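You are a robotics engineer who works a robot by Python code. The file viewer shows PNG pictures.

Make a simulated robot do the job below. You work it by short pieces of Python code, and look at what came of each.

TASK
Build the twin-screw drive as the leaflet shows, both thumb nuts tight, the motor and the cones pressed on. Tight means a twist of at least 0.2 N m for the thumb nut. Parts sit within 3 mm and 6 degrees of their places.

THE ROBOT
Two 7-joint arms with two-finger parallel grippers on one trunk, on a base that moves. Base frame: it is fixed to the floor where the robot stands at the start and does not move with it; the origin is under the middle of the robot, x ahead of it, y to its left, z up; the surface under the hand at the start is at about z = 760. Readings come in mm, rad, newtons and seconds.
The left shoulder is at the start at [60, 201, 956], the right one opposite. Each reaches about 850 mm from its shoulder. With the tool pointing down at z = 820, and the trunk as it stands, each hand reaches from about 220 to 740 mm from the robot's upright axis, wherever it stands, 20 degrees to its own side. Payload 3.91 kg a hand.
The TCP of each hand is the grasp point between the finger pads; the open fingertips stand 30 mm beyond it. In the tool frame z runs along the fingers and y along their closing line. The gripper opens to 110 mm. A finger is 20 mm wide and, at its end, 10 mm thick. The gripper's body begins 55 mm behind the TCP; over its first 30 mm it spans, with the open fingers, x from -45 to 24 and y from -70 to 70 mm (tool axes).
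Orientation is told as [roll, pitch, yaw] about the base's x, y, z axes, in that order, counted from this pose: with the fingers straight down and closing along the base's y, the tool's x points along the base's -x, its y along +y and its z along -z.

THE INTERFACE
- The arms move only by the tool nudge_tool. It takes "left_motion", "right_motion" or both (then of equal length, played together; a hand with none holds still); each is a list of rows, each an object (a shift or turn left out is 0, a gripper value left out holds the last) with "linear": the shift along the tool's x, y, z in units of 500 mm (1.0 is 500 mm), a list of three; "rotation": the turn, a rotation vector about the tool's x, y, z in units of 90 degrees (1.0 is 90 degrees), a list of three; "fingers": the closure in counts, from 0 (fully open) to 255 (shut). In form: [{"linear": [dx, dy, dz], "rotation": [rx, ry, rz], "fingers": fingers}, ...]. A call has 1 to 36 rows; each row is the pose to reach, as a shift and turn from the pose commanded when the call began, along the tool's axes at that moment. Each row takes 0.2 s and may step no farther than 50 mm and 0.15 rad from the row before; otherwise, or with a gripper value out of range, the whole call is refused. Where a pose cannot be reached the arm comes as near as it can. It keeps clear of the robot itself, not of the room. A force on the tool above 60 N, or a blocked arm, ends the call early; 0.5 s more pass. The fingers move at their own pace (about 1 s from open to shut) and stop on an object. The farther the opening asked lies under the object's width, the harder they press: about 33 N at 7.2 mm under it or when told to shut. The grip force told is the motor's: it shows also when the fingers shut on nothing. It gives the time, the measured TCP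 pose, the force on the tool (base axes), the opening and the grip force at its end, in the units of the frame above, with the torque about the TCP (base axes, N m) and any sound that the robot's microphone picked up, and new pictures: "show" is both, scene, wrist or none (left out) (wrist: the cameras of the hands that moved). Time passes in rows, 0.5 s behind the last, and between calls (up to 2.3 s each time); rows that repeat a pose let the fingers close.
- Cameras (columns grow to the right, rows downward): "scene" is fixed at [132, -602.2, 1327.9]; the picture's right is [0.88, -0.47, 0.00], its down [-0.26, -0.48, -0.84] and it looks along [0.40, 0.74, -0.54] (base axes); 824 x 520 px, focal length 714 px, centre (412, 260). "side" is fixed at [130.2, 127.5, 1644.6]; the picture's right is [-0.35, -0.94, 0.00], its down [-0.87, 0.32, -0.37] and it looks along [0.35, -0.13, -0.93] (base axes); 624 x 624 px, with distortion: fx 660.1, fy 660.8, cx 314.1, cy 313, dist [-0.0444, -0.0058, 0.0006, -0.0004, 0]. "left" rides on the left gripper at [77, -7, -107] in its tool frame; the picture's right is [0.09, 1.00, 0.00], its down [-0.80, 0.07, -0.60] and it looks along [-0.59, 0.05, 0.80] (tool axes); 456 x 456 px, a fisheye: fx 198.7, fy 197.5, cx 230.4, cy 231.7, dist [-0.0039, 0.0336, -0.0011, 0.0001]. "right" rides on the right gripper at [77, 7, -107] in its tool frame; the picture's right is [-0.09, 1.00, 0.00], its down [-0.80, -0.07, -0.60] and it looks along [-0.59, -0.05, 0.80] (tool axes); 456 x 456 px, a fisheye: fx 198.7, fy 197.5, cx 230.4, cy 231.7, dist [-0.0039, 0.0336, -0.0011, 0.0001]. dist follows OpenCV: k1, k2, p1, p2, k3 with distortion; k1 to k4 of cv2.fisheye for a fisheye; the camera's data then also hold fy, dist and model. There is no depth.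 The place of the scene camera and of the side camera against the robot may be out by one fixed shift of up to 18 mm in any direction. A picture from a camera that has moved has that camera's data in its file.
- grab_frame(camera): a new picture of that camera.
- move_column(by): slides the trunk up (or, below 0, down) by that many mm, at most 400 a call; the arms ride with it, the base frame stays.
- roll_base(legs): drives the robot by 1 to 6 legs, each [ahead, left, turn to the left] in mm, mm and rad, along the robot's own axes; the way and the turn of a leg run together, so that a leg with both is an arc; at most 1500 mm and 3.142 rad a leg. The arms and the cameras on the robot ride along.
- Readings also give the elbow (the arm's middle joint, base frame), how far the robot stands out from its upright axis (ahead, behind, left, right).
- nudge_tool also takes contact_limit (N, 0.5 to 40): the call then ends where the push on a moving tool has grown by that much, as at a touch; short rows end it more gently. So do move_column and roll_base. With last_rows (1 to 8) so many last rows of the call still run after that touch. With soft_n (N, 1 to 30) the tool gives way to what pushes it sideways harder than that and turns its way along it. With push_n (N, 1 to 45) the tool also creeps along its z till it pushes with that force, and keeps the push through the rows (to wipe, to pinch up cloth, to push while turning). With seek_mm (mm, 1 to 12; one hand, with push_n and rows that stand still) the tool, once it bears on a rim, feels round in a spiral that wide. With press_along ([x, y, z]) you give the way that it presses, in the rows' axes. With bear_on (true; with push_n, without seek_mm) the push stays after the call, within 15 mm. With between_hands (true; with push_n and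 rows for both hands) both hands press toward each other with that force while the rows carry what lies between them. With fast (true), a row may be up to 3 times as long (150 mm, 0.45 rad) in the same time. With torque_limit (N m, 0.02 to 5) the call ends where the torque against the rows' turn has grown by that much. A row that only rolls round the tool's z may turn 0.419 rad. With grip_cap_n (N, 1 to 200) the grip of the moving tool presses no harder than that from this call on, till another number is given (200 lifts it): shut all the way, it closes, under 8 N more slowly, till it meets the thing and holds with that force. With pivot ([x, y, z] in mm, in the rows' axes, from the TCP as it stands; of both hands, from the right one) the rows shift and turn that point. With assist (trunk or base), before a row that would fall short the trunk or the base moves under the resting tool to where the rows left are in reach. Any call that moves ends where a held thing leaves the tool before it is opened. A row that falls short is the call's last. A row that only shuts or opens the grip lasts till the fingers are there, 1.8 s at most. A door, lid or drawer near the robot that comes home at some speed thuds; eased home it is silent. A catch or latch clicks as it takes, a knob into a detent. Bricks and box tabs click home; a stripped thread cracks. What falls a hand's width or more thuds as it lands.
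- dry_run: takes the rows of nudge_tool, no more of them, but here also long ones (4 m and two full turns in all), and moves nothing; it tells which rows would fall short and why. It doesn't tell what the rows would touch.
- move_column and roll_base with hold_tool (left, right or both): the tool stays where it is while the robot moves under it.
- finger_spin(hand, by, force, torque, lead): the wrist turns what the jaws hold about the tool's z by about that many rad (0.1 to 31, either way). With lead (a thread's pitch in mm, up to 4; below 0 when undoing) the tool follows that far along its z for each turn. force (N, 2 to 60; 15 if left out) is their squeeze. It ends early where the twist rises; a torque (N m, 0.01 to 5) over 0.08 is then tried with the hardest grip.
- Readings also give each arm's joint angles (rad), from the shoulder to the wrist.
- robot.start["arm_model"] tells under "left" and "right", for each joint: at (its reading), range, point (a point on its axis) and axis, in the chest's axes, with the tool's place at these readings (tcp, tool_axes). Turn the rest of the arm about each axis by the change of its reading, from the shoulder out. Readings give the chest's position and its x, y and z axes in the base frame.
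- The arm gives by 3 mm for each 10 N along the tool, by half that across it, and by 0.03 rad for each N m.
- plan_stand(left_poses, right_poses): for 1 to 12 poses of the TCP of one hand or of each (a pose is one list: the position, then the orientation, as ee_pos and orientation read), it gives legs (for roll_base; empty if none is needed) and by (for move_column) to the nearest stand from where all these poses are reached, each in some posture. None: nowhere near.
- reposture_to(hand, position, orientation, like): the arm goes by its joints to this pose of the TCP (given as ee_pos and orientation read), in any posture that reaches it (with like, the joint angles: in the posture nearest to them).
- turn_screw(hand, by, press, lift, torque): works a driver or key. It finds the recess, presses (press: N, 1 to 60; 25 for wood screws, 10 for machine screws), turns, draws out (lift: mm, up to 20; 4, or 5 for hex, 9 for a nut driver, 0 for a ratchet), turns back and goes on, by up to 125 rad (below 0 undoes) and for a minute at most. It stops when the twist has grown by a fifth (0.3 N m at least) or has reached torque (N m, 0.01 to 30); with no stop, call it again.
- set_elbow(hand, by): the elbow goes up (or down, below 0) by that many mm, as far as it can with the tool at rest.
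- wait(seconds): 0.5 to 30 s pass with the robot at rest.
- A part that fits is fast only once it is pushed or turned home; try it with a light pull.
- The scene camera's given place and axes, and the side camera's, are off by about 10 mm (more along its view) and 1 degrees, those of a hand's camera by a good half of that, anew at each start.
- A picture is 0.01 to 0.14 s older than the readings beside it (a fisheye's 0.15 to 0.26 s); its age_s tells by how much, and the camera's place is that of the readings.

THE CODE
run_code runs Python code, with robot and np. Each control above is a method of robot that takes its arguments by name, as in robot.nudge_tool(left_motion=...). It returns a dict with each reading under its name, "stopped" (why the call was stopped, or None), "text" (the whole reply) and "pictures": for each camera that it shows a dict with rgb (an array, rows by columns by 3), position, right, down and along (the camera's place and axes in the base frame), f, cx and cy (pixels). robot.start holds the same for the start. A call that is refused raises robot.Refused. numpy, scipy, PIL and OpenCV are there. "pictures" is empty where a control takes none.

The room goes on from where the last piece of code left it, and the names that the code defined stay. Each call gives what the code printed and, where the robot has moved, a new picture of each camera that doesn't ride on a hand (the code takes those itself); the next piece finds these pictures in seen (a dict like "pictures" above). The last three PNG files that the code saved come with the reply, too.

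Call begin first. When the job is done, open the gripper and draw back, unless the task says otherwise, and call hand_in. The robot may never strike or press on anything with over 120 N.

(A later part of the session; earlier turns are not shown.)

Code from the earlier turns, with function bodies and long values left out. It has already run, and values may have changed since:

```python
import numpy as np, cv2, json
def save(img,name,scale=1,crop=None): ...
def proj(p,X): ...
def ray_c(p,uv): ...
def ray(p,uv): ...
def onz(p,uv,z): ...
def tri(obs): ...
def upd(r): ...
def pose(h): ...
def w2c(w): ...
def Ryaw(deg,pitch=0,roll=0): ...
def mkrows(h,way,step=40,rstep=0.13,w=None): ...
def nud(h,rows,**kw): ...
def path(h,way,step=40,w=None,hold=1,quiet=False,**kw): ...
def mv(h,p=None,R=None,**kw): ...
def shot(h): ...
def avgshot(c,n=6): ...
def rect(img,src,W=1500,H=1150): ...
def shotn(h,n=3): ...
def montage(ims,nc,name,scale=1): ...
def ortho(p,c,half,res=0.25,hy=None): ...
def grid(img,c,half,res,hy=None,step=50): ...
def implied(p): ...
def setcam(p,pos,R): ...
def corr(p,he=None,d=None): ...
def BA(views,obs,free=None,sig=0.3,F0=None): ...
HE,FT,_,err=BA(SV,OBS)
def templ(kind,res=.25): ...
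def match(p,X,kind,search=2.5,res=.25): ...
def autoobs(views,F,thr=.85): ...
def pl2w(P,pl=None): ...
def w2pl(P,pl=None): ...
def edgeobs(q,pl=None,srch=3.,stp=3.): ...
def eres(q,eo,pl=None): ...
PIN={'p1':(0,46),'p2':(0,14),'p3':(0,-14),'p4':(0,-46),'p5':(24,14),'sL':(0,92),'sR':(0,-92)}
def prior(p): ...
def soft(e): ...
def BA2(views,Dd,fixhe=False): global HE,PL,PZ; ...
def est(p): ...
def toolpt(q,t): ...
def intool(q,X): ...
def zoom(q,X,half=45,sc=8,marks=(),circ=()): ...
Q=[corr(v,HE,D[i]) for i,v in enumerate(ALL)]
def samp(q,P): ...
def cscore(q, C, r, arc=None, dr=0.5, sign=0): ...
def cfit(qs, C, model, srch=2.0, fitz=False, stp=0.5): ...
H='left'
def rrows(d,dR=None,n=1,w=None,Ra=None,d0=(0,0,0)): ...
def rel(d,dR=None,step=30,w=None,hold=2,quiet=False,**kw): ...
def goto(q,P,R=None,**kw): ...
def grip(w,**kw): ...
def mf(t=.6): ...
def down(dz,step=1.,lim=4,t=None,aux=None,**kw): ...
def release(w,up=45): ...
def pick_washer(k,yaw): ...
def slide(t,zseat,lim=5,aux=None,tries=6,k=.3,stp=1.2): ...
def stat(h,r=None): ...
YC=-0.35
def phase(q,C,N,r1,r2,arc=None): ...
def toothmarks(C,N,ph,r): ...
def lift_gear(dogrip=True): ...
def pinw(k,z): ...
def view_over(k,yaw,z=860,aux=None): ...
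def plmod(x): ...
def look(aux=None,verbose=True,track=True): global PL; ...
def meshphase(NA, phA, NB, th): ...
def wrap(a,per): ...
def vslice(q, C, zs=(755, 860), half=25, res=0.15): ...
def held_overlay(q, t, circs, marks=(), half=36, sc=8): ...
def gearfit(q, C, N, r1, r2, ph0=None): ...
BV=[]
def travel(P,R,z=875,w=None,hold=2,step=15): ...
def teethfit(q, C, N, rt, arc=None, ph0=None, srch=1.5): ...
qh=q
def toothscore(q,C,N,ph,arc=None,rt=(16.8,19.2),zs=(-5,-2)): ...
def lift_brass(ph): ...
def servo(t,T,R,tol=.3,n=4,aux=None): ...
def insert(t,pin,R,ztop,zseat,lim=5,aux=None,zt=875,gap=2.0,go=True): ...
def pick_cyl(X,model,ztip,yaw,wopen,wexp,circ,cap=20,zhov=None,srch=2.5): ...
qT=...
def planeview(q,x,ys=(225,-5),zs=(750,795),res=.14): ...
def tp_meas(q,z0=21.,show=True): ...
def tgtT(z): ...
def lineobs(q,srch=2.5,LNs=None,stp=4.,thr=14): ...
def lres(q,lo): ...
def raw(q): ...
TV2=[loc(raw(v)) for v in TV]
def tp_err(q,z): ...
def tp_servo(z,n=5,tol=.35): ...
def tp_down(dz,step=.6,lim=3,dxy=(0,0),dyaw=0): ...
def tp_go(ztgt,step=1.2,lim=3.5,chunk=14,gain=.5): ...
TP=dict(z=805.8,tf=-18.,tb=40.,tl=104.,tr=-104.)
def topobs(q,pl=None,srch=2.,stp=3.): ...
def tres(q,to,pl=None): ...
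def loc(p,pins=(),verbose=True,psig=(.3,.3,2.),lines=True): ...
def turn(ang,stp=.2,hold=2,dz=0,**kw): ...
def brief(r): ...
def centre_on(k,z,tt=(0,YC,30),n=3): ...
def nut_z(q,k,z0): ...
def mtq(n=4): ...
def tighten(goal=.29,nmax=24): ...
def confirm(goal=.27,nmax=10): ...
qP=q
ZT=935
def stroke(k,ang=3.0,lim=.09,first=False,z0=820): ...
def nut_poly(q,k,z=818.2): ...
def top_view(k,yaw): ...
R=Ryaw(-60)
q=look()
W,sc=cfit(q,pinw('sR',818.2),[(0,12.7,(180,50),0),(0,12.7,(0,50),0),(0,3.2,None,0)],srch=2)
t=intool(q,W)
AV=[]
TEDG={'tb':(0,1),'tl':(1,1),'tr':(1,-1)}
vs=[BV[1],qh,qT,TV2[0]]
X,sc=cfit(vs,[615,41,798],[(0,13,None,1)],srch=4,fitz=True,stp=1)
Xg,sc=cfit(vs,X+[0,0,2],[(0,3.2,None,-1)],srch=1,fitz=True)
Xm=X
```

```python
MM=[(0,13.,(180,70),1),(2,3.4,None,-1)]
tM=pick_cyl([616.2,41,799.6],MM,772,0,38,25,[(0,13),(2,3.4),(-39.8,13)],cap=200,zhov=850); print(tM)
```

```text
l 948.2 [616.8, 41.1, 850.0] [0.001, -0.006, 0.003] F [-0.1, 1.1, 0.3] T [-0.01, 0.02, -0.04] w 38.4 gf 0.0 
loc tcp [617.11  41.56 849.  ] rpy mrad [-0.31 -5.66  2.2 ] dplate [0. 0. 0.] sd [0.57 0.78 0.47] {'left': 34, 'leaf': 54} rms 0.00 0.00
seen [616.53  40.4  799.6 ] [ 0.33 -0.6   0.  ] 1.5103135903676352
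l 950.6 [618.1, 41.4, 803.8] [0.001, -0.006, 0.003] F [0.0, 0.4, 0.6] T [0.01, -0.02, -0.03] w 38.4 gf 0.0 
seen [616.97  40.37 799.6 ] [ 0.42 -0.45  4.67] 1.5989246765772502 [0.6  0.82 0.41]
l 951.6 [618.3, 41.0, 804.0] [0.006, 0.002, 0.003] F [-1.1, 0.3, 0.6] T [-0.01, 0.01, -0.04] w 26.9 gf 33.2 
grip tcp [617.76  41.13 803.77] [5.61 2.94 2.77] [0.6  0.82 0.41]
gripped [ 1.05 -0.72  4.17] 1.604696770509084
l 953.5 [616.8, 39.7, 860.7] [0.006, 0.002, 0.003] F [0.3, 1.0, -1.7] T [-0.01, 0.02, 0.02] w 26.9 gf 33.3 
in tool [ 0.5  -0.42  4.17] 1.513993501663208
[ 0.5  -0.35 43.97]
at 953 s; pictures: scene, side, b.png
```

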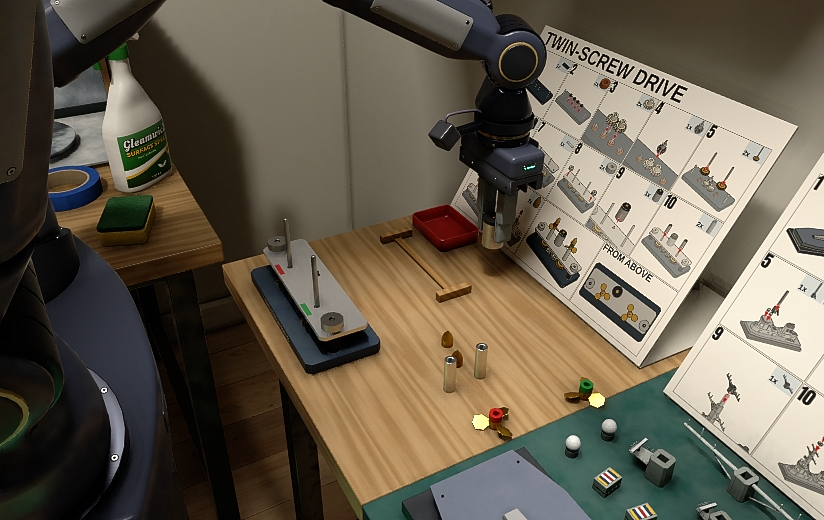

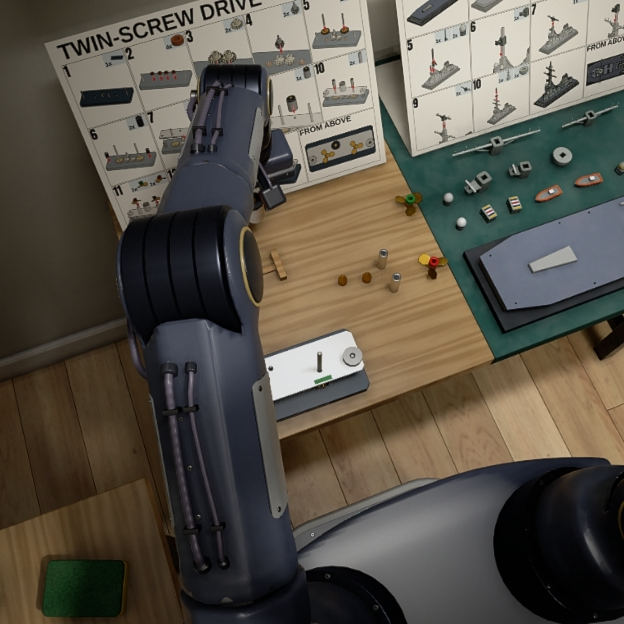

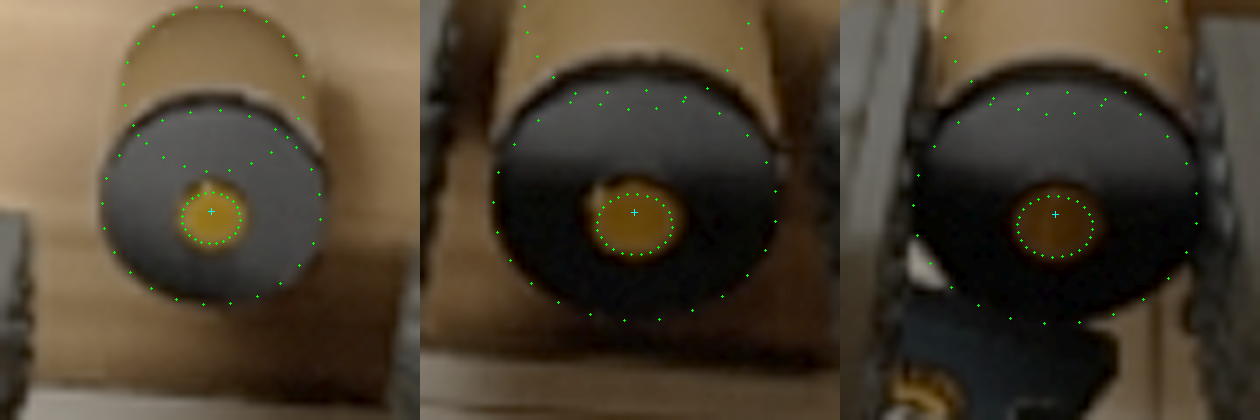

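```python
for rr,rn in ((13.3,3.8),(13.6,4.),(14,4.2)):
    print(rr,cfit(vs,[616.2,41,799],[(0,rr,(180,100),1)],srch=.5,fitz=True),cfit(vs,[616.2,41,801],[(0,rn,None,-1)],srch=.5,fitz=True))
R=Ryaw(-90); travel(pinw('p5',850)-R@tM+[30,0,0],R,z=ZT); q=look()
for m in ([(0,13.5,(180,60),0),(0,13.5,(0,50),0)],[(1.5,4.,None,-1)],[(-39.3,14,(0,60),0)]):
    W,sc=cfit(q,toolpt(q,[1,YC,tM[2]-39.3]),m,srch=1.5); print(intool(q,W),sc)
W=toolpt(q,[1,YC,tM[2]-39.3])
save(zoom(q,W-[0,0,15],44,9,[W],[(W,13.5),(W+[0,0,1.5],4),(W-[0,0,39.3],14)]),'a.png')
```

```text
13.3 (array([616.41,  41.12, 799.35]), np.float64(0.9996859629948934)) (array([616.34,  40.9 , 801.61]), np.float64(1.6452930967013042))
13.6 (array([616.43,  40.87, 798.74]), np.float64(0.990894635518392)) (array([616.39,  40.81, 801.59]), np.float64(1.6483519275983174))
14 (array([616.46,  40.61, 797.9 ]), np.float64(0.9305309057235718)) (array([616.44,  40.78, 801.49]), np.float64(1.5294601321220398))
l 958.7 [424.3, 95.7, 893.3] [0.004, -0.006, -1.574] F [-0.1, 0.0, -1.1] T [-0.03, 0.0, 0.01] w 26.9 gf 32.6 
loc tcp [425.    95.87 893.43] rpy mrad [    2.58    -5.81 -1572.76] dplate [-0.51 -0.07  0.21] sd [0.14 0.32 0.19] {'xf': 59, 'xb': 16, 'yr': 1, 'front': 46, 'left': 58, 'leaf': 40, 'tl': 2} rms 0.16 0.90
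[ 0.75 -0.6   4.67] 1.0684526761372886
[ 0.15 -0.23  4.67] 0.5097436507542928
[-0.18 -0.36  4.68] 0.6782795588175455
at 959 s; pictures: scene, side, a.png
```

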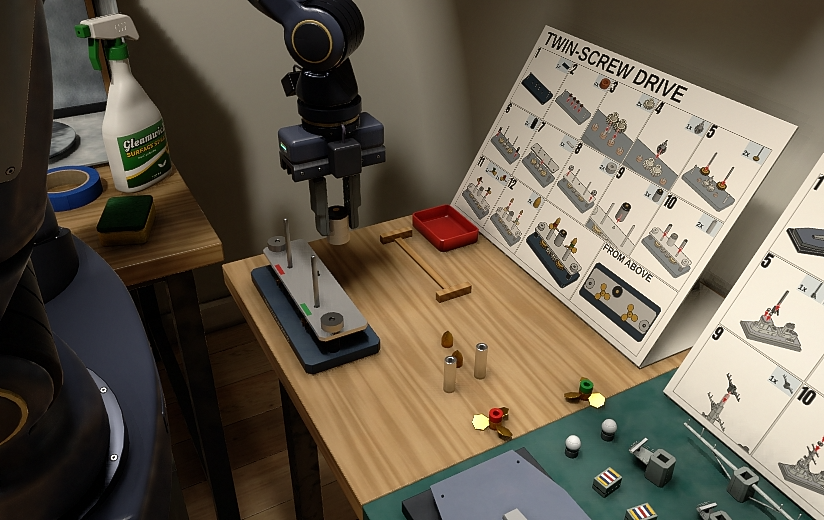

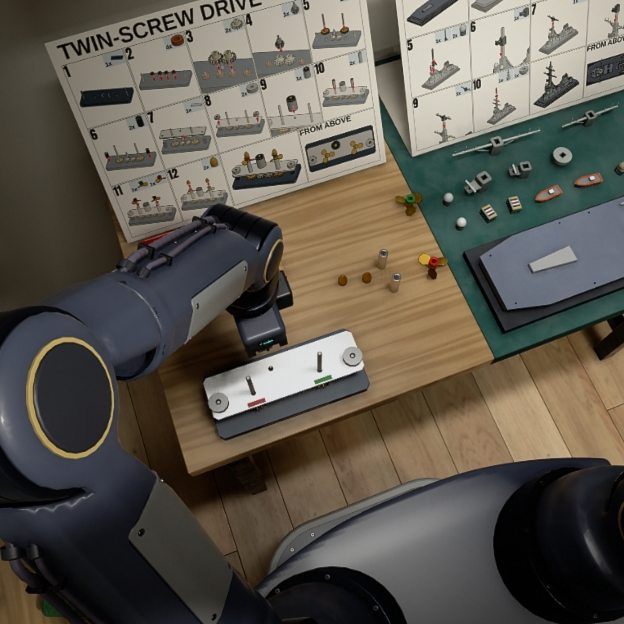

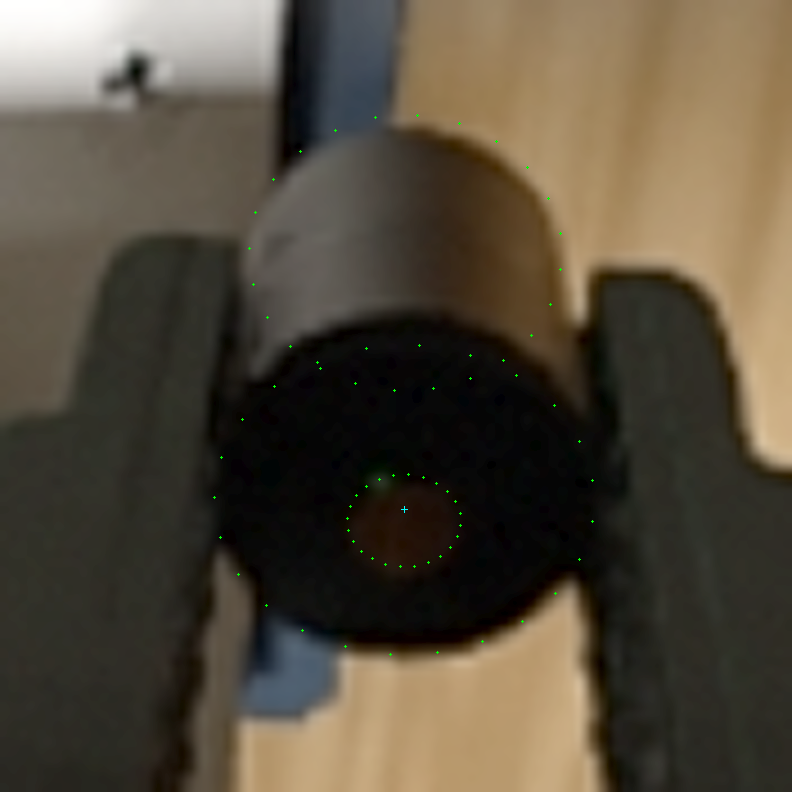

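```python
tM=np.array([.55,YC,43.95]); PIN['p5']=(23.9,14.)
goto(q,pinw('p5',830)-R@tM,R,step=12); q=look()
goto(q,pinw('p5',817)-R@tM,R,step=6,contact_limit=3)
q=servo(tM,lambda: pinw('p5',814.5),R,tol=.35,n=4)
r,q=down(7,.5,4,t=tM)
```

```text
l 960.2 [394.7, 92.0, 873.1] [-0.003, 0.008, -1.563] F [-0.3, 0.4, -0.5] T [0.0, -0.01, -0.01] w 26.9 gf 33.1 
loc tcp [394.27  93.24 874.81] rpy mrad [   -3.68     7.31 -1563.62] dplate [-0.02  0.13  0.46] sd [0.11 0.28 0.21] {'xf': 58, 'xb': 20, 'yl': 1, 'front': 45, 'left': 45, 'leaf': 35, 'tb': 10, 'tl': 4} rms 0.14 0.41
l 961.4 [395.7, 94.1, 859.8] [-0.002, -0.005, -1.574] F [0.1, -0.6, -0.5] T [0.0, -0.01, 0.02] w 26.9 gf 33.7 
 servo err [-0.19 -1.08 -1.12] rot mrad [ 3.89 -2.65  2.38] sd [0.11 0.3  0.23]
 servo err [ 0.18  0.14 -0.73] rot mrad [ 3.18 -3.65  1.62] sd [0.11 0.3  0.23]
 ->tcp [394.82  94.19 852.41] F [ 0.1   0.29 -0.82] T [-0.01, 0.01, 0.0] w 26.9 pt(plate) [ 24.09  13.49 808.46]
at 966 s; pictures: scene, side
```

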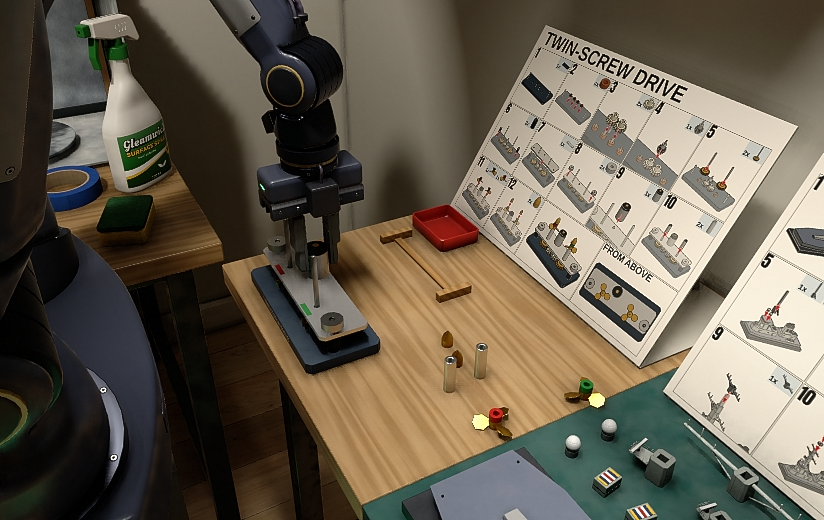

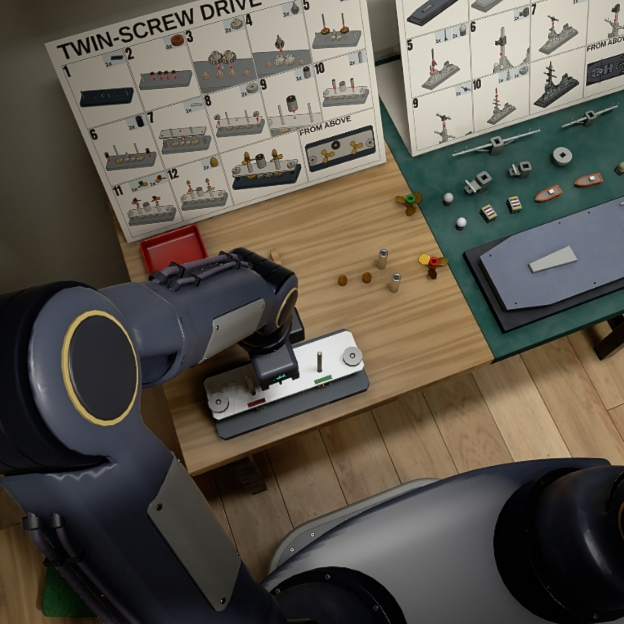

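```python
r,q=down(4,.4,4,t=tM)
def sounds(r): return [l for l in r['text'].split('\n') if not l.startswith(('right','chest','stands','robot','trunk','left_','time_s','left joints'))]
def press(t,fmax=20,stp=.8,n=12):
    for i in range(n):
        r=rel([0,0,-stp],hold=2,quiet=True); F=np.array(r['left_mean force']); q=look(verbose=False,track=False)
        print(' z %.2f'%toolpt(q,t)[2],w2pl(toolpt(q,t))[0,:2],'F',F,'w',r['left_width'],sounds(r))
        if F[2]>fmax: break
    return q
q=press(tM,20)
W=toolpt(q,tM-[0,0,39.3]); print(intool(q,cfit(q,W,[(1.5,4.,None,-1)],srch=2)[0]))
save(zoom(q,W-[0,0,15],44,9,[W],[(W,13.5),(W+[0,0,1.5],4),(W-[0,0,39.3],14)]),'a.png')
```

```text
l 968.1 [394.3, 95.6, 849.5] [-0.002, 0.0, -1.574] F [-1.6, 1.6, -1.0] T [0.13, -0.01, -0.01] w 26.9 gf 33.5 stopped in row 8 (left hand): the force on the tool changed by as much as was asked heard: snap
 ->tcp [394.31  94.69 849.98] F [-1.02  3.25 -0.72] T [0.08, 0.03, 0.0] w 26.9 pt(plate) [ 23.53  14.03 806.03]
 z 806.03 [23.54 14.05] F [-0.88  3.38  1.29] w 26.9 []
 z 806.06 [23.54 14.06] F [-0.72  3.53  1.63] w 26.9 []
 z 806.06 [23.53 14.02] F [-1.49  3.64  4.72] w 26.9 []
 z 806.00 [23.52 14.06] F [-1.61  3.94  7.94] w 26.9 []
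 z 806.04 [23.54 14.04] F [-1.81  4.89 10.85] w 26.9 []
 z 806.00 [23.57 14.01] F [-2.36  4.76 13.58] w 26.9 []
 z 806.05 [23.66 14.1 ] F [-4.44  6.33 16.64] w 26.9 []
 z 805.94 [23.59 14.18] F [-4.26  3.79 16.33] w 26.9 []
 z 805.98 [23.63 14.08] F [-4.95  5.75 19.26] w 26.9 []
 z 805.96 [23.67 14.08] F [-3.52  5.92 21.65] w 26.9 []
[ 0.37 -0.2   4.65]
at 976 s; pictures: scene, side, a.png
```

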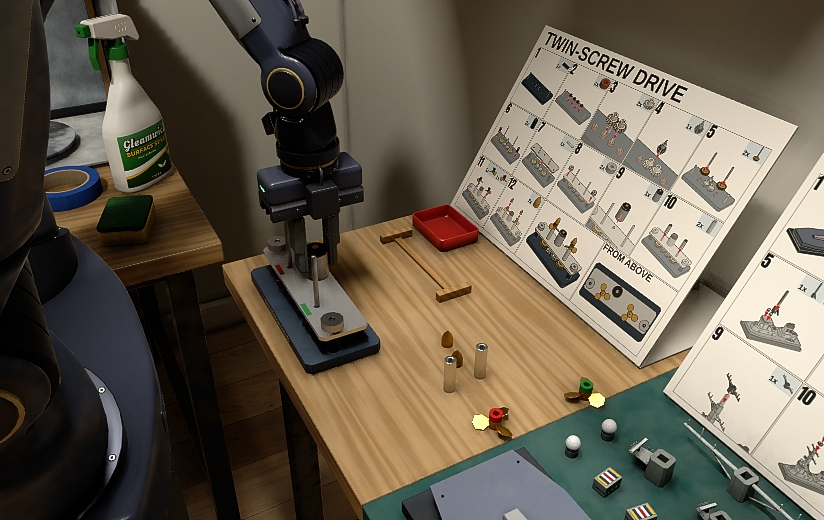

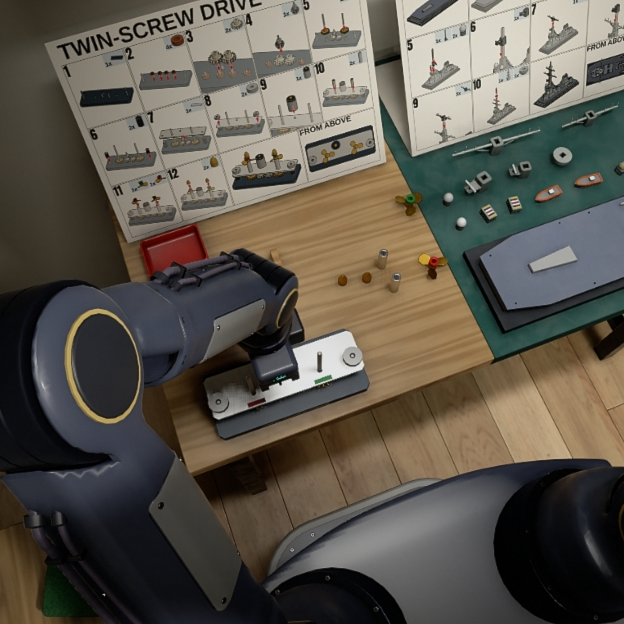

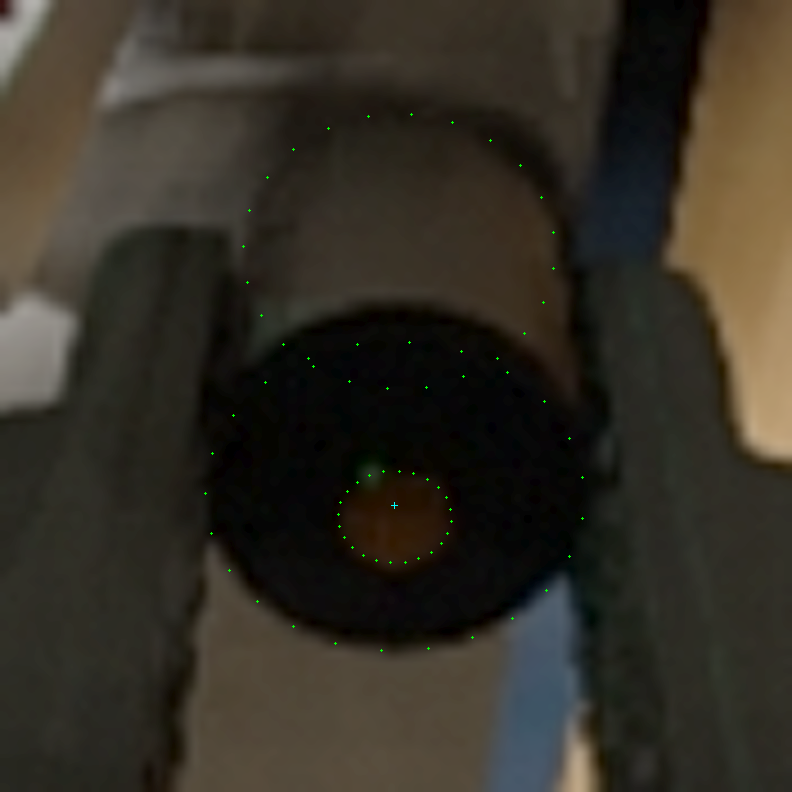

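```python
def pulltest(t,fpull=2.8,stp=.5):
    F=mf()
    if F[2]>4: rel([0,0,(F[2]-2)*.3],step=2,hold=2,quiet=True)
    for i in range(10):
        r=rel([0,0,stp],hold=2,quiet=True); F=np.array(r['left_mean force']); q=look(verbose=False,track=False)
        print(' z %.2f'%toolpt(q,t)[2],'F',F,sounds(r))
        if F[2]<-fpull: break
    rel([0,0,(F[2]-1.5)*.3],hold=2,quiet=True); q=look(verbose=False,track=False); print(' back z %.2f'%toolpt(q,t)[2],mf())
    return q
q=pulltest(tM,3.6)
```

```text
z 805.97 F [-2.65  1.28  3.7 ] []
 z 805.93 F [-2.48  1.54  2.54] []
 z 805.96 F [-2.13  1.65  1.02] []
 z 805.94 F [-2.25  0.85 -1.39] []
 z 805.87 F [-0.8   2.68 -0.86] []
 z 805.91 F [-0.57  3.26 -3.7 ] []
 back z 805.87 [-0.61  3.38 -0.7 ]
at 983 s; pictures: scene, side
```

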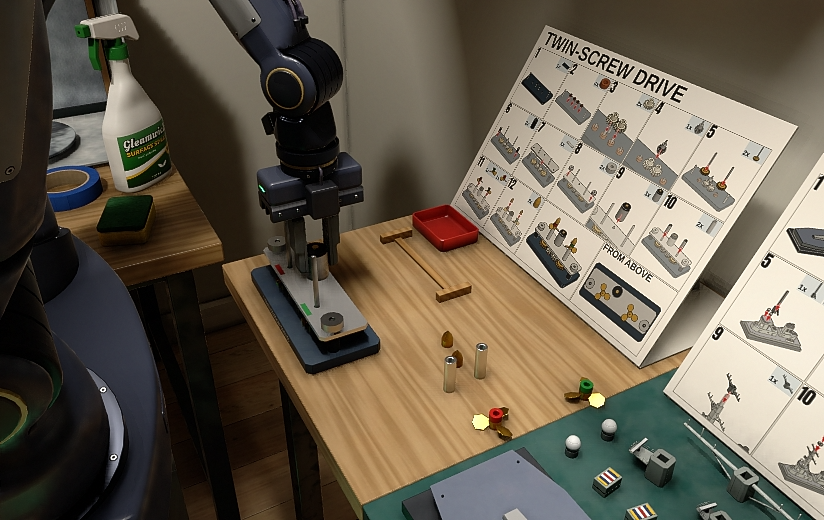

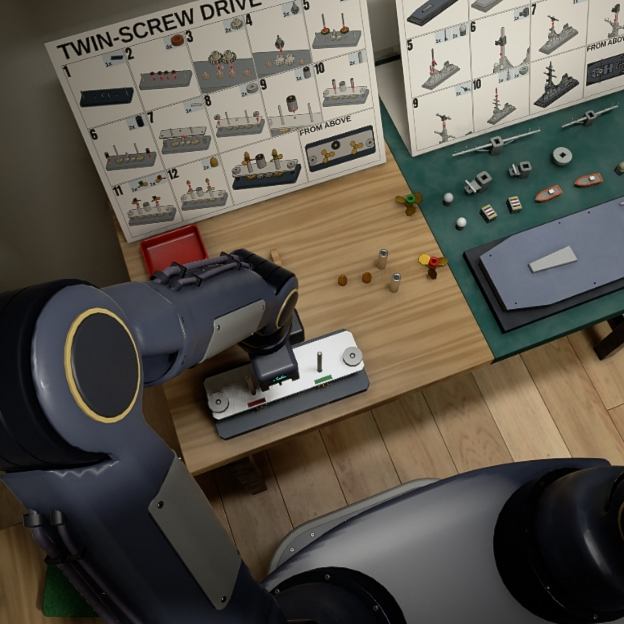

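```python
grip(37); rel([0,0,35],step=5,hold=0,contact_limit=4,quiet=True); rel([0,0,50],step=20,hold=0,quiet=True)
vs=[qP,BV[0],BV[1],Q[9],Q[10]]
for k in('t1','t2'):
    X,sc=cfit(vs,[*FT[k][:2],801],[(0,6.,None,0),(0,3.7,None,0)],srch=2.5,fitz=True); FT[k]=X; print(k,X,sc)
print([(r,round(cscore(qP,cfit(qP,FT['t1'],[(0,6.,None,0),(0,3.7,None,0)])[0],r,dr=.3),2)) for r in np.arange(3,7.1,.25).tolist()])
montage([zoom(v,FT[k],20,8,[FT[k]],[(FT[k],6),([*FT[k][:2],759.8],6)]) for k in('t1','t2') for v in vs],5,'a.png')
TM=[(0,6.,(180,90),0),(0,3.7,None,0)]
tU=pick_cyl(FT['t1'],TM,779,-90,24,11,[(0,6),(0,3.7),(759.8-FT['t1'][2],6)],cap=22,zhov=845); print(tU)
```

```text
l 983.6 [394.7, 93.0, 849.2] [-0.003, -0.001, -1.573] F [0.2, 0.0, -0.6] T [0.0, -0.01, 0.0] w 36.7 gf 0.0 
t1 [ 460.11 -114.58  800.68] 3.914747476577759
t2 [ 500.63 -111.99  801.01] 3.4769435246785485
[(3.0, 1.45), (3.25, 1.93), (3.5, 2.32), (3.75, 2.47), (4.0, 2.41), (4.25, 2.2), (4.5, 1.84), (4.75, 1.33), (5.0, 0.81), (5.25, 1.2), (5.5, 1.67), (5.75, 1.99), (6.0, 2.15), (6.25, 2.12), (6.5, 1.86), (6.75, 1.48), (7.0, 1.12)]
l 990.0 [461.5, -115.1, 845.8] [0.005, -0.001, -1.565] F [-0.3, 0.1, 0.8] T [0.01, -0.01, -0.03] w 23.6 gf 0.1 
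loc tcp [ 461.14 -114.88  844.95] rpy mrad [    5.1     -0.94 -1567.27] dplate [0. 0. 0.] sd [0.61 0.78 0.3 ] {'front': 25, 'leaf': 40} rms 0.00 0.00
seen [ 459.13 -116.56  800.68] [-0.98 -1.98  0.  ] 3.00559401512146
l 992.0 [458.3, -115.7, 810.2] [0.003, 0.004, -1.574] F [-0.2, 0.4, 0.6] T [0.03, 0.03, 0.01] w 23.6 gf 0.1 
seen [ 459.33 -115.27  800.68] [0.67 0.21 9.39] 2.9555428822835283 [0.62 0.78 0.29]
l 993.6 [460.5, -116.7, 810.9] [-0.004, -0.002, -1.576] F [0.0, 0.7, 0.1] T [0.0, 0.02, 0.03] w 11.5 gf 20.4 
grip tcp [ 460.21 -116.51  810.47] [   -3.99    -2.42 -1575.94] [0.62 0.78 0.27]
gripped [-0.2   0.09  9.79] 3.0566298166910806
l 995.4 [459.0, -115.1, 869.0] [-0.004, -0.002, -1.576] F [-0.4, 0.8, -0.7] T [0.03, 0.0, 0.01] w 11.5 gf 19.9 
in tool [-1.43 -2.19  9.8 ] 2.5311737060546875
[-1.43 -0.35 50.67]
at 995 s; pictures: scene, side, a.png, b.png
```

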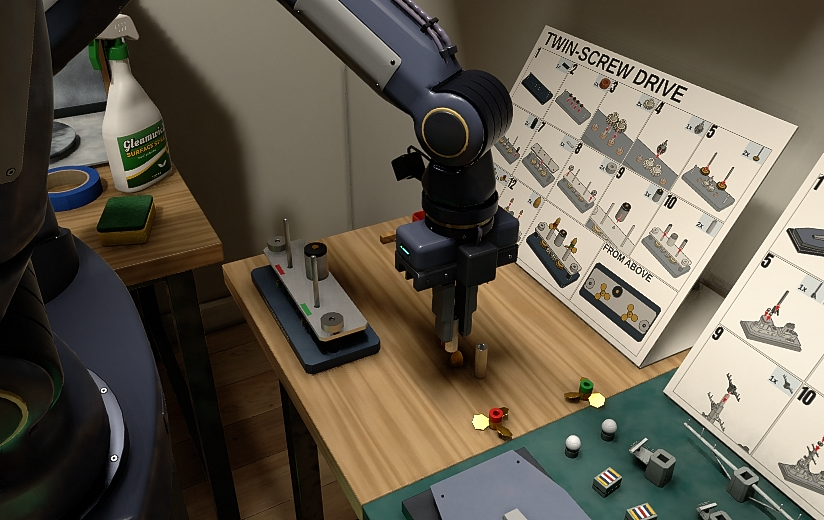

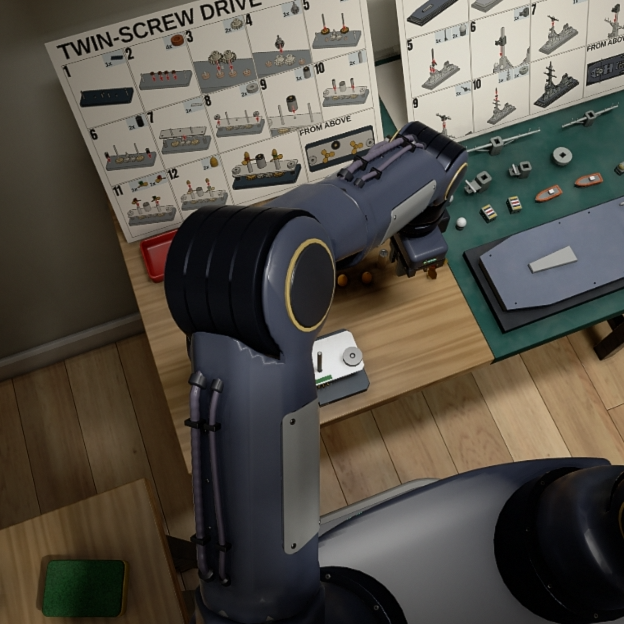

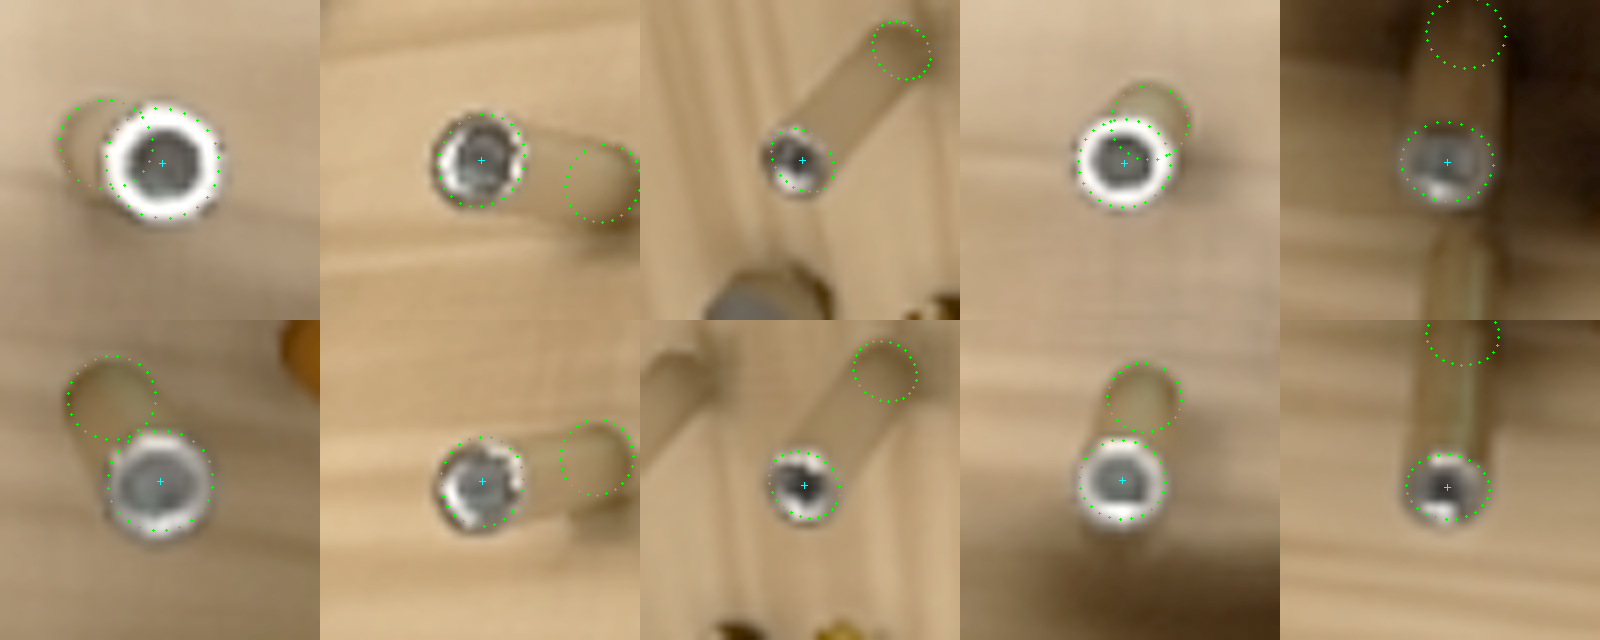

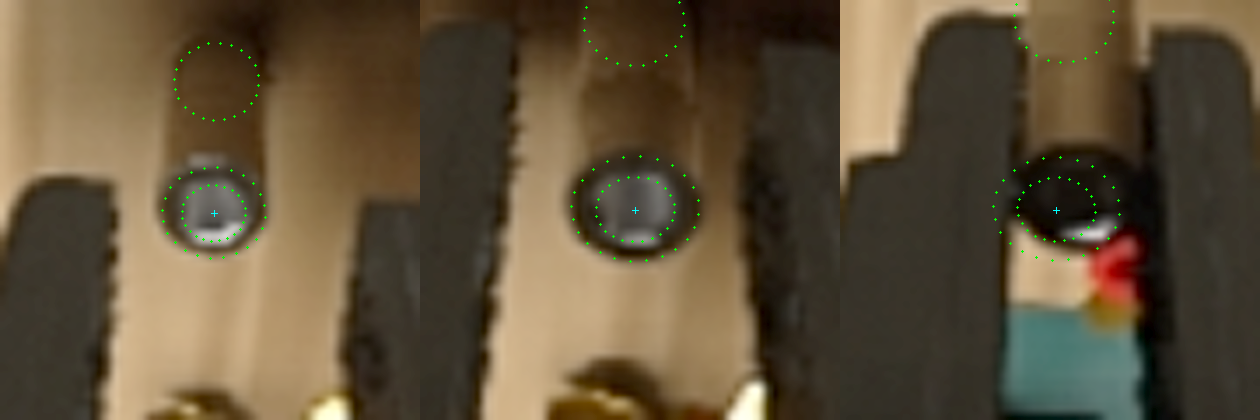

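```python
import inspect
print(pose(H), tU, ZT)
```

```text
(array([ 459. , -115.1,  869. ]), array([[ 0.01,  1.  , -0.  ],
       [ 1.  , -0.01, -0.  ],
       [-0.  , -0.  , -1.  ]])) [-1.43 -0.35 50.67] 935
at 995 s; pictures: none, as the robot has not moved
```

```python
tU=np.array([-0.2,YC,50.67])
R=Ryaw(-90)
travel(pinw('p4',873.7)+[0,0,12]-R@tU,R,z=950)
q=look()
Wt=toolpt(q,[-0.2,0.09,9.79])
a=zoom(q,Wt,30,10,[],[]); b=zoom(q,Wt,30,10,[Wt],[(Wt,6.),(Wt,3.7),(toolpt(q,tU),6,(255,0,0)),(pinw('p4',873.7),3,(255,255,0))])
montage([a,b],2,'b.png'); save(cv2.resize(q['rgb'],None,fx=2,fy=2),'a.png')
```

```text
l 998.6 [371.5, 34.6, 933.9] [0.007, 0.003, -1.569] F [-0.7, -0.5, 0.5] T [-0.04, -0.01, -0.01] w 11.5 gf 20.1 
loc tcp [371.05  36.16 935.19] rpy mrad [    5.56     3.58 -1569.65] dplate [ 0.15 -0.12 -0.78] sd [0.15 0.24 0.21] {'xf': 41, 'xb': 31, 'yl': 2, 'yr': 2, 'front': 55, 'leaf': 65, 'tb': 24, 'tl': 7} rms 0.21 0.14
at 999 s; pictures: scene, side, b.png, a.png
```

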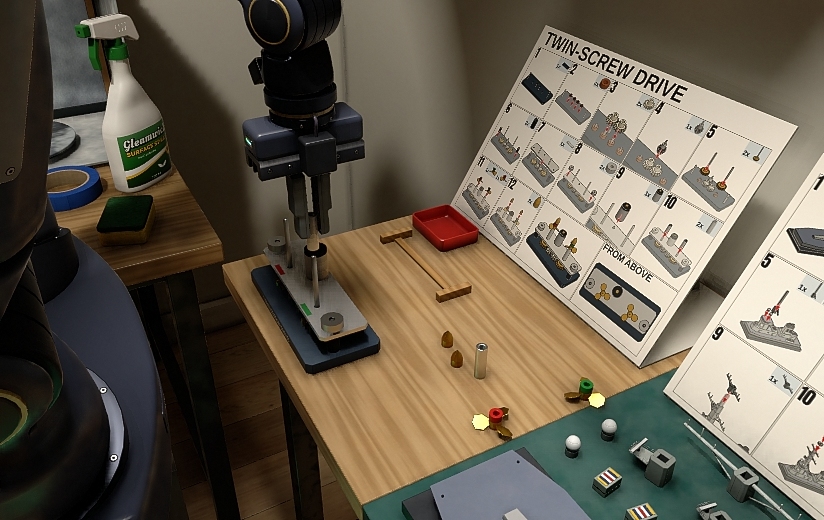

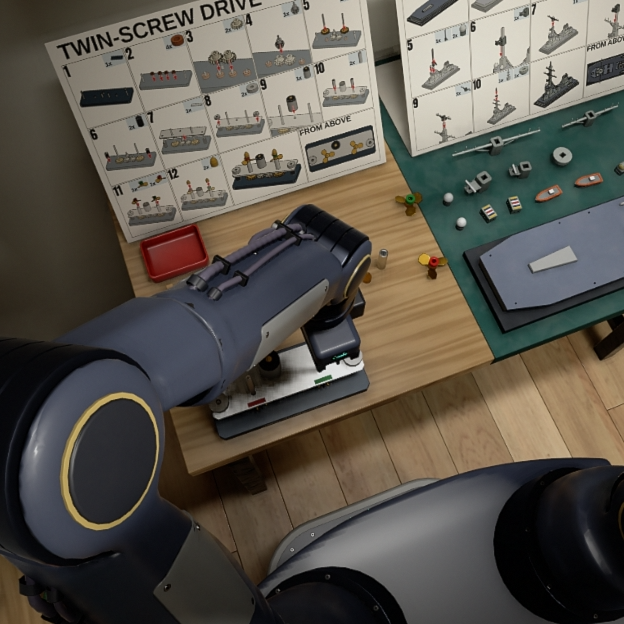

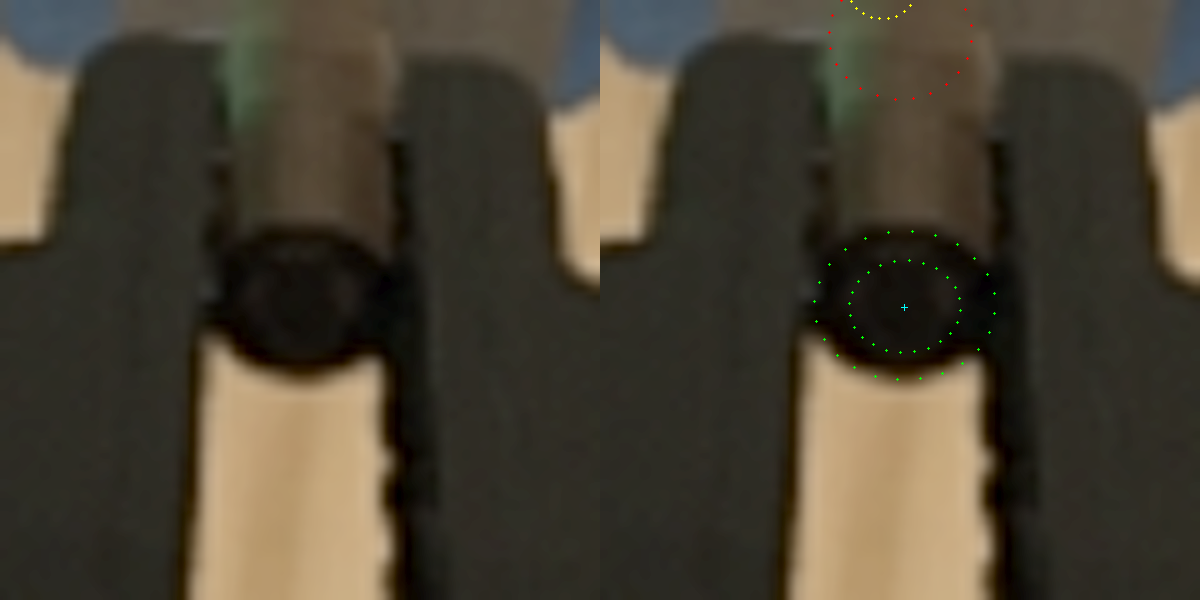

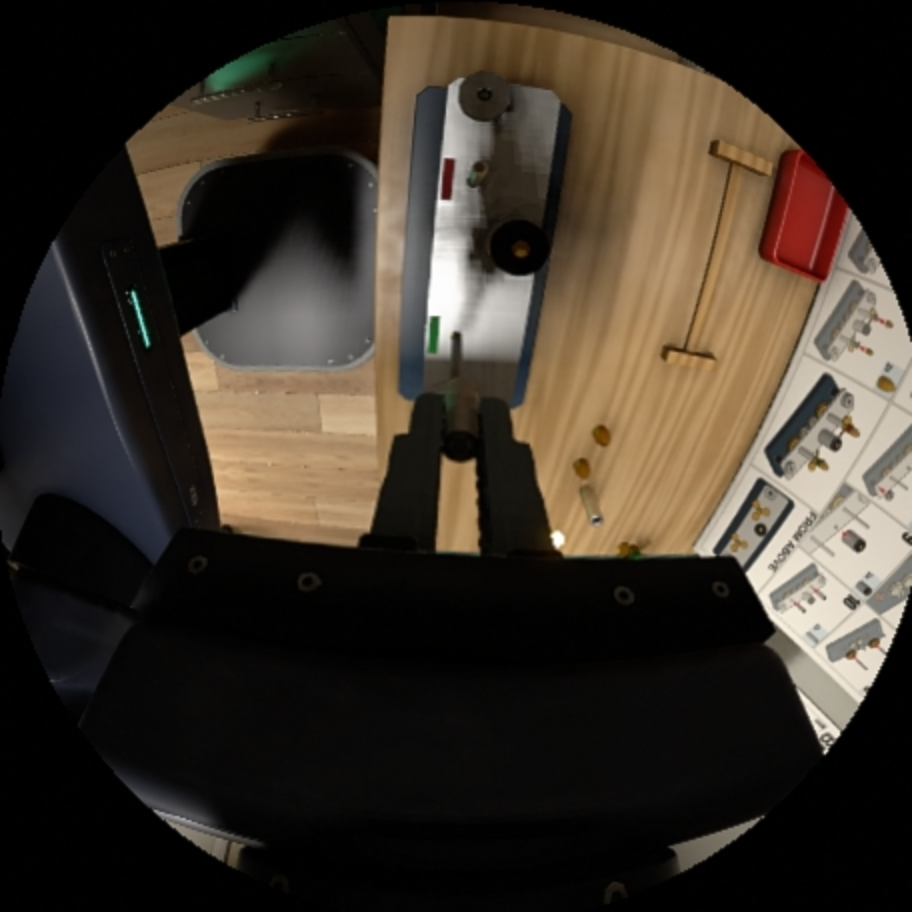

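```python
tU=np.array([0.0,YC,50.67])
ok,q=insert(tU,'p4',Ryaw(-90),873.7,805.8,zt=950,gap=2.5,go=False)
print(ok); save(cv2.resize(q['rgb'],None,fx=2,fy=2),'a.png')
```

```text
servo err [-1.55 -0.8  -8.31] rot mrad [-3.62  5.55 -0.8 ] sd [0.15 0.25 0.22]
 servo err [ 0.26  0.6  -1.12] rot mrad [ 4.64  0.29 -1.56] sd [0.13 0.26 0.22]
 servo err [0.24 0.16 0.16] rot mrad [ 4.59  0.84 -1.5 ] sd [0.13 0.25 0.22]
 ->tcp [370.52  36.04 919.09] F [-0.43  0.33 -0.35] T [0.01, -0.02, -0.02] w 11.5 pt(plate) [  0.69 -45.5  868.42]
 .. [  0.24 -45.49 849.47] F [-0.1  -0.08  0.02] 
 .. [  0.01 -45.6  829.25] F [ 0.01 -0.86  0.11] 
 .. [ -0.03 -45.88 808.27] F [-1.28 -2.08  0.33] 
 .. [ -0.08 -46.79 805.12] F [-0.25 -0.9   3.56] 
l 1020.5 [369.3, 33.6, 855.0] [0.002, -0.004, -1.567] F [0.1, 0.0, 2.5] T [-0.01, -0.03, -0.04] w 11.5 gf 20.6 stopped in row 3 (left hand): the force on the tool changed by as much as was asked
 .. [ -0.07 -46.78 805.11] F [ 0.   -0.19  1.87] stopped
True
at 1021 s; pictures: scene, side, a.png
```

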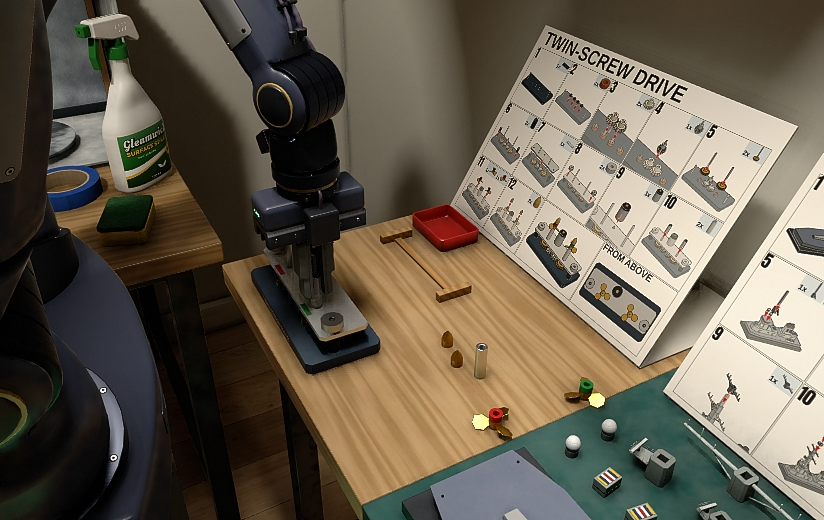

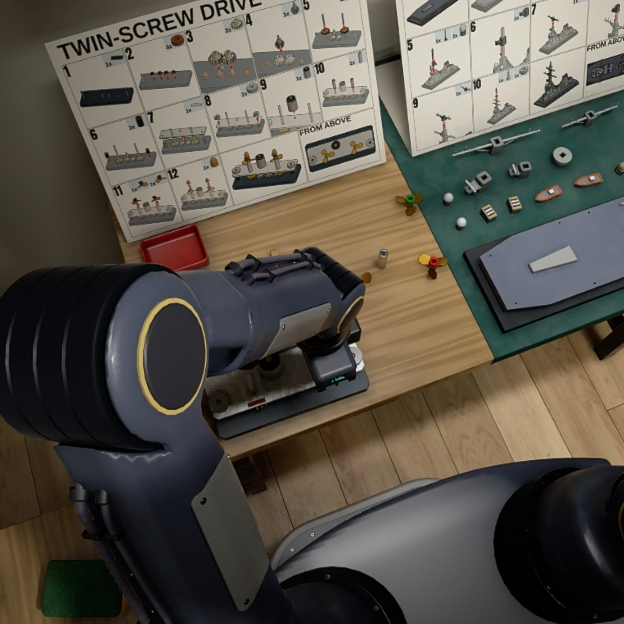

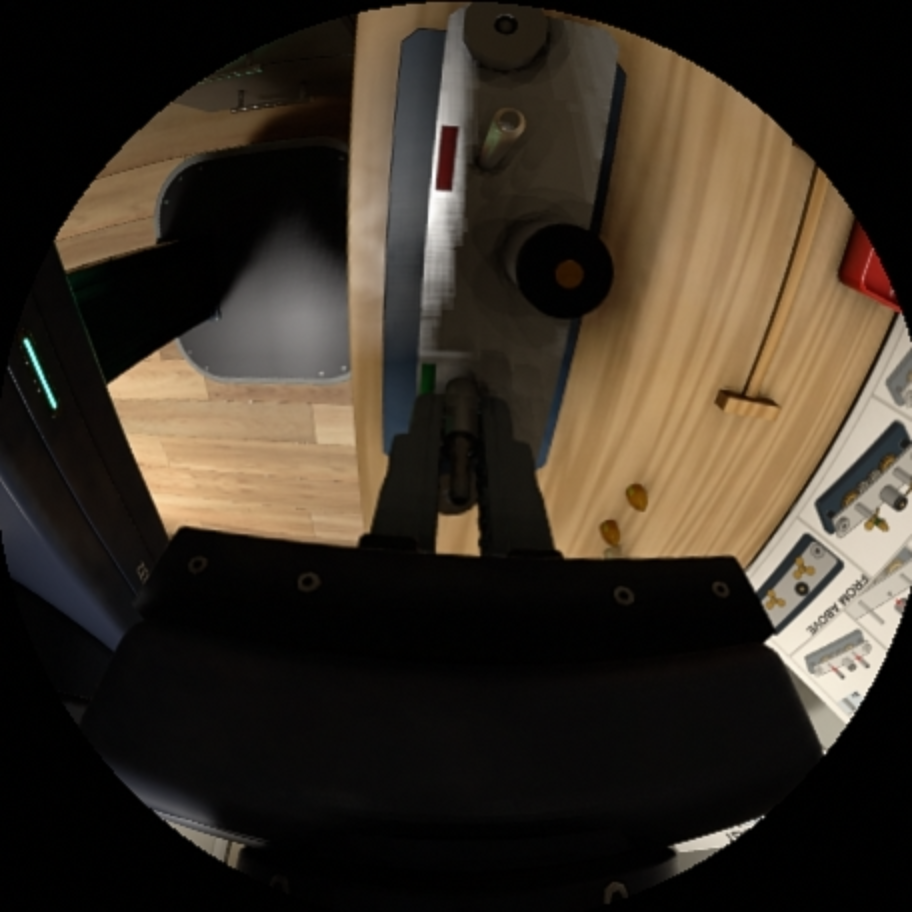

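```python
release(22,95)
print(FT['t2'],TM)
ZT=950
TM2=[(0,6,(180,90),0),(0,3.7,None,0)]
X=np.array(FT['t2'],float); X[2]=800.8
R=Ryaw(-90)
travel([X[0],X[1],X[2]+50],R,z=ZT,w=26)
q=look(); qT2=q
X1,sc=cfit(q,X,TM,srch=2.5); print(X1,sc)
a=zoom(q,X1,30,10); b=zoom(q,X1,30,10,[X1],[(X1,6),(X1,3.7),(X1-[0,0,41],6,(255,0,0))]); montage([a,b],2,'b.png'); save(cv2.resize(q['rgb'],None,fx=2,fy=2),'a.png')
```

```text
l 1021.9 [369.5, 34.4, 855.1] [0.0, -0.004, -1.567] F [-0.1, 0.3, 1.2] T [-0.01, 0.01, -0.01] w 22.5 gf 0.0 
[ 500.63 -111.99  801.01] [(0, 6.0, (180, 90), 0), (0, 3.7, None, 0)]
l 1027.3 [501.6, -112.1, 847.9] [0.001, -0.001, -1.57] F [-0.2, 0.4, 0.3] T [-0.01, -0.01, 0.03] w 26.7 gf 0.1 
loc tcp [ 501.43 -111.32  848.84] rpy mrad [   -0.41    -1.53 -1569.31] dplate [0. 0. 0.] sd [0.61 0.81 0.27] {'front': 16, 'leaf': 46} rms 0.00 0.00
[ 500.04 -112.96  800.8 ] 2.9407193660736084
at 1027 s; pictures: scene, side, b.png, a.png
```

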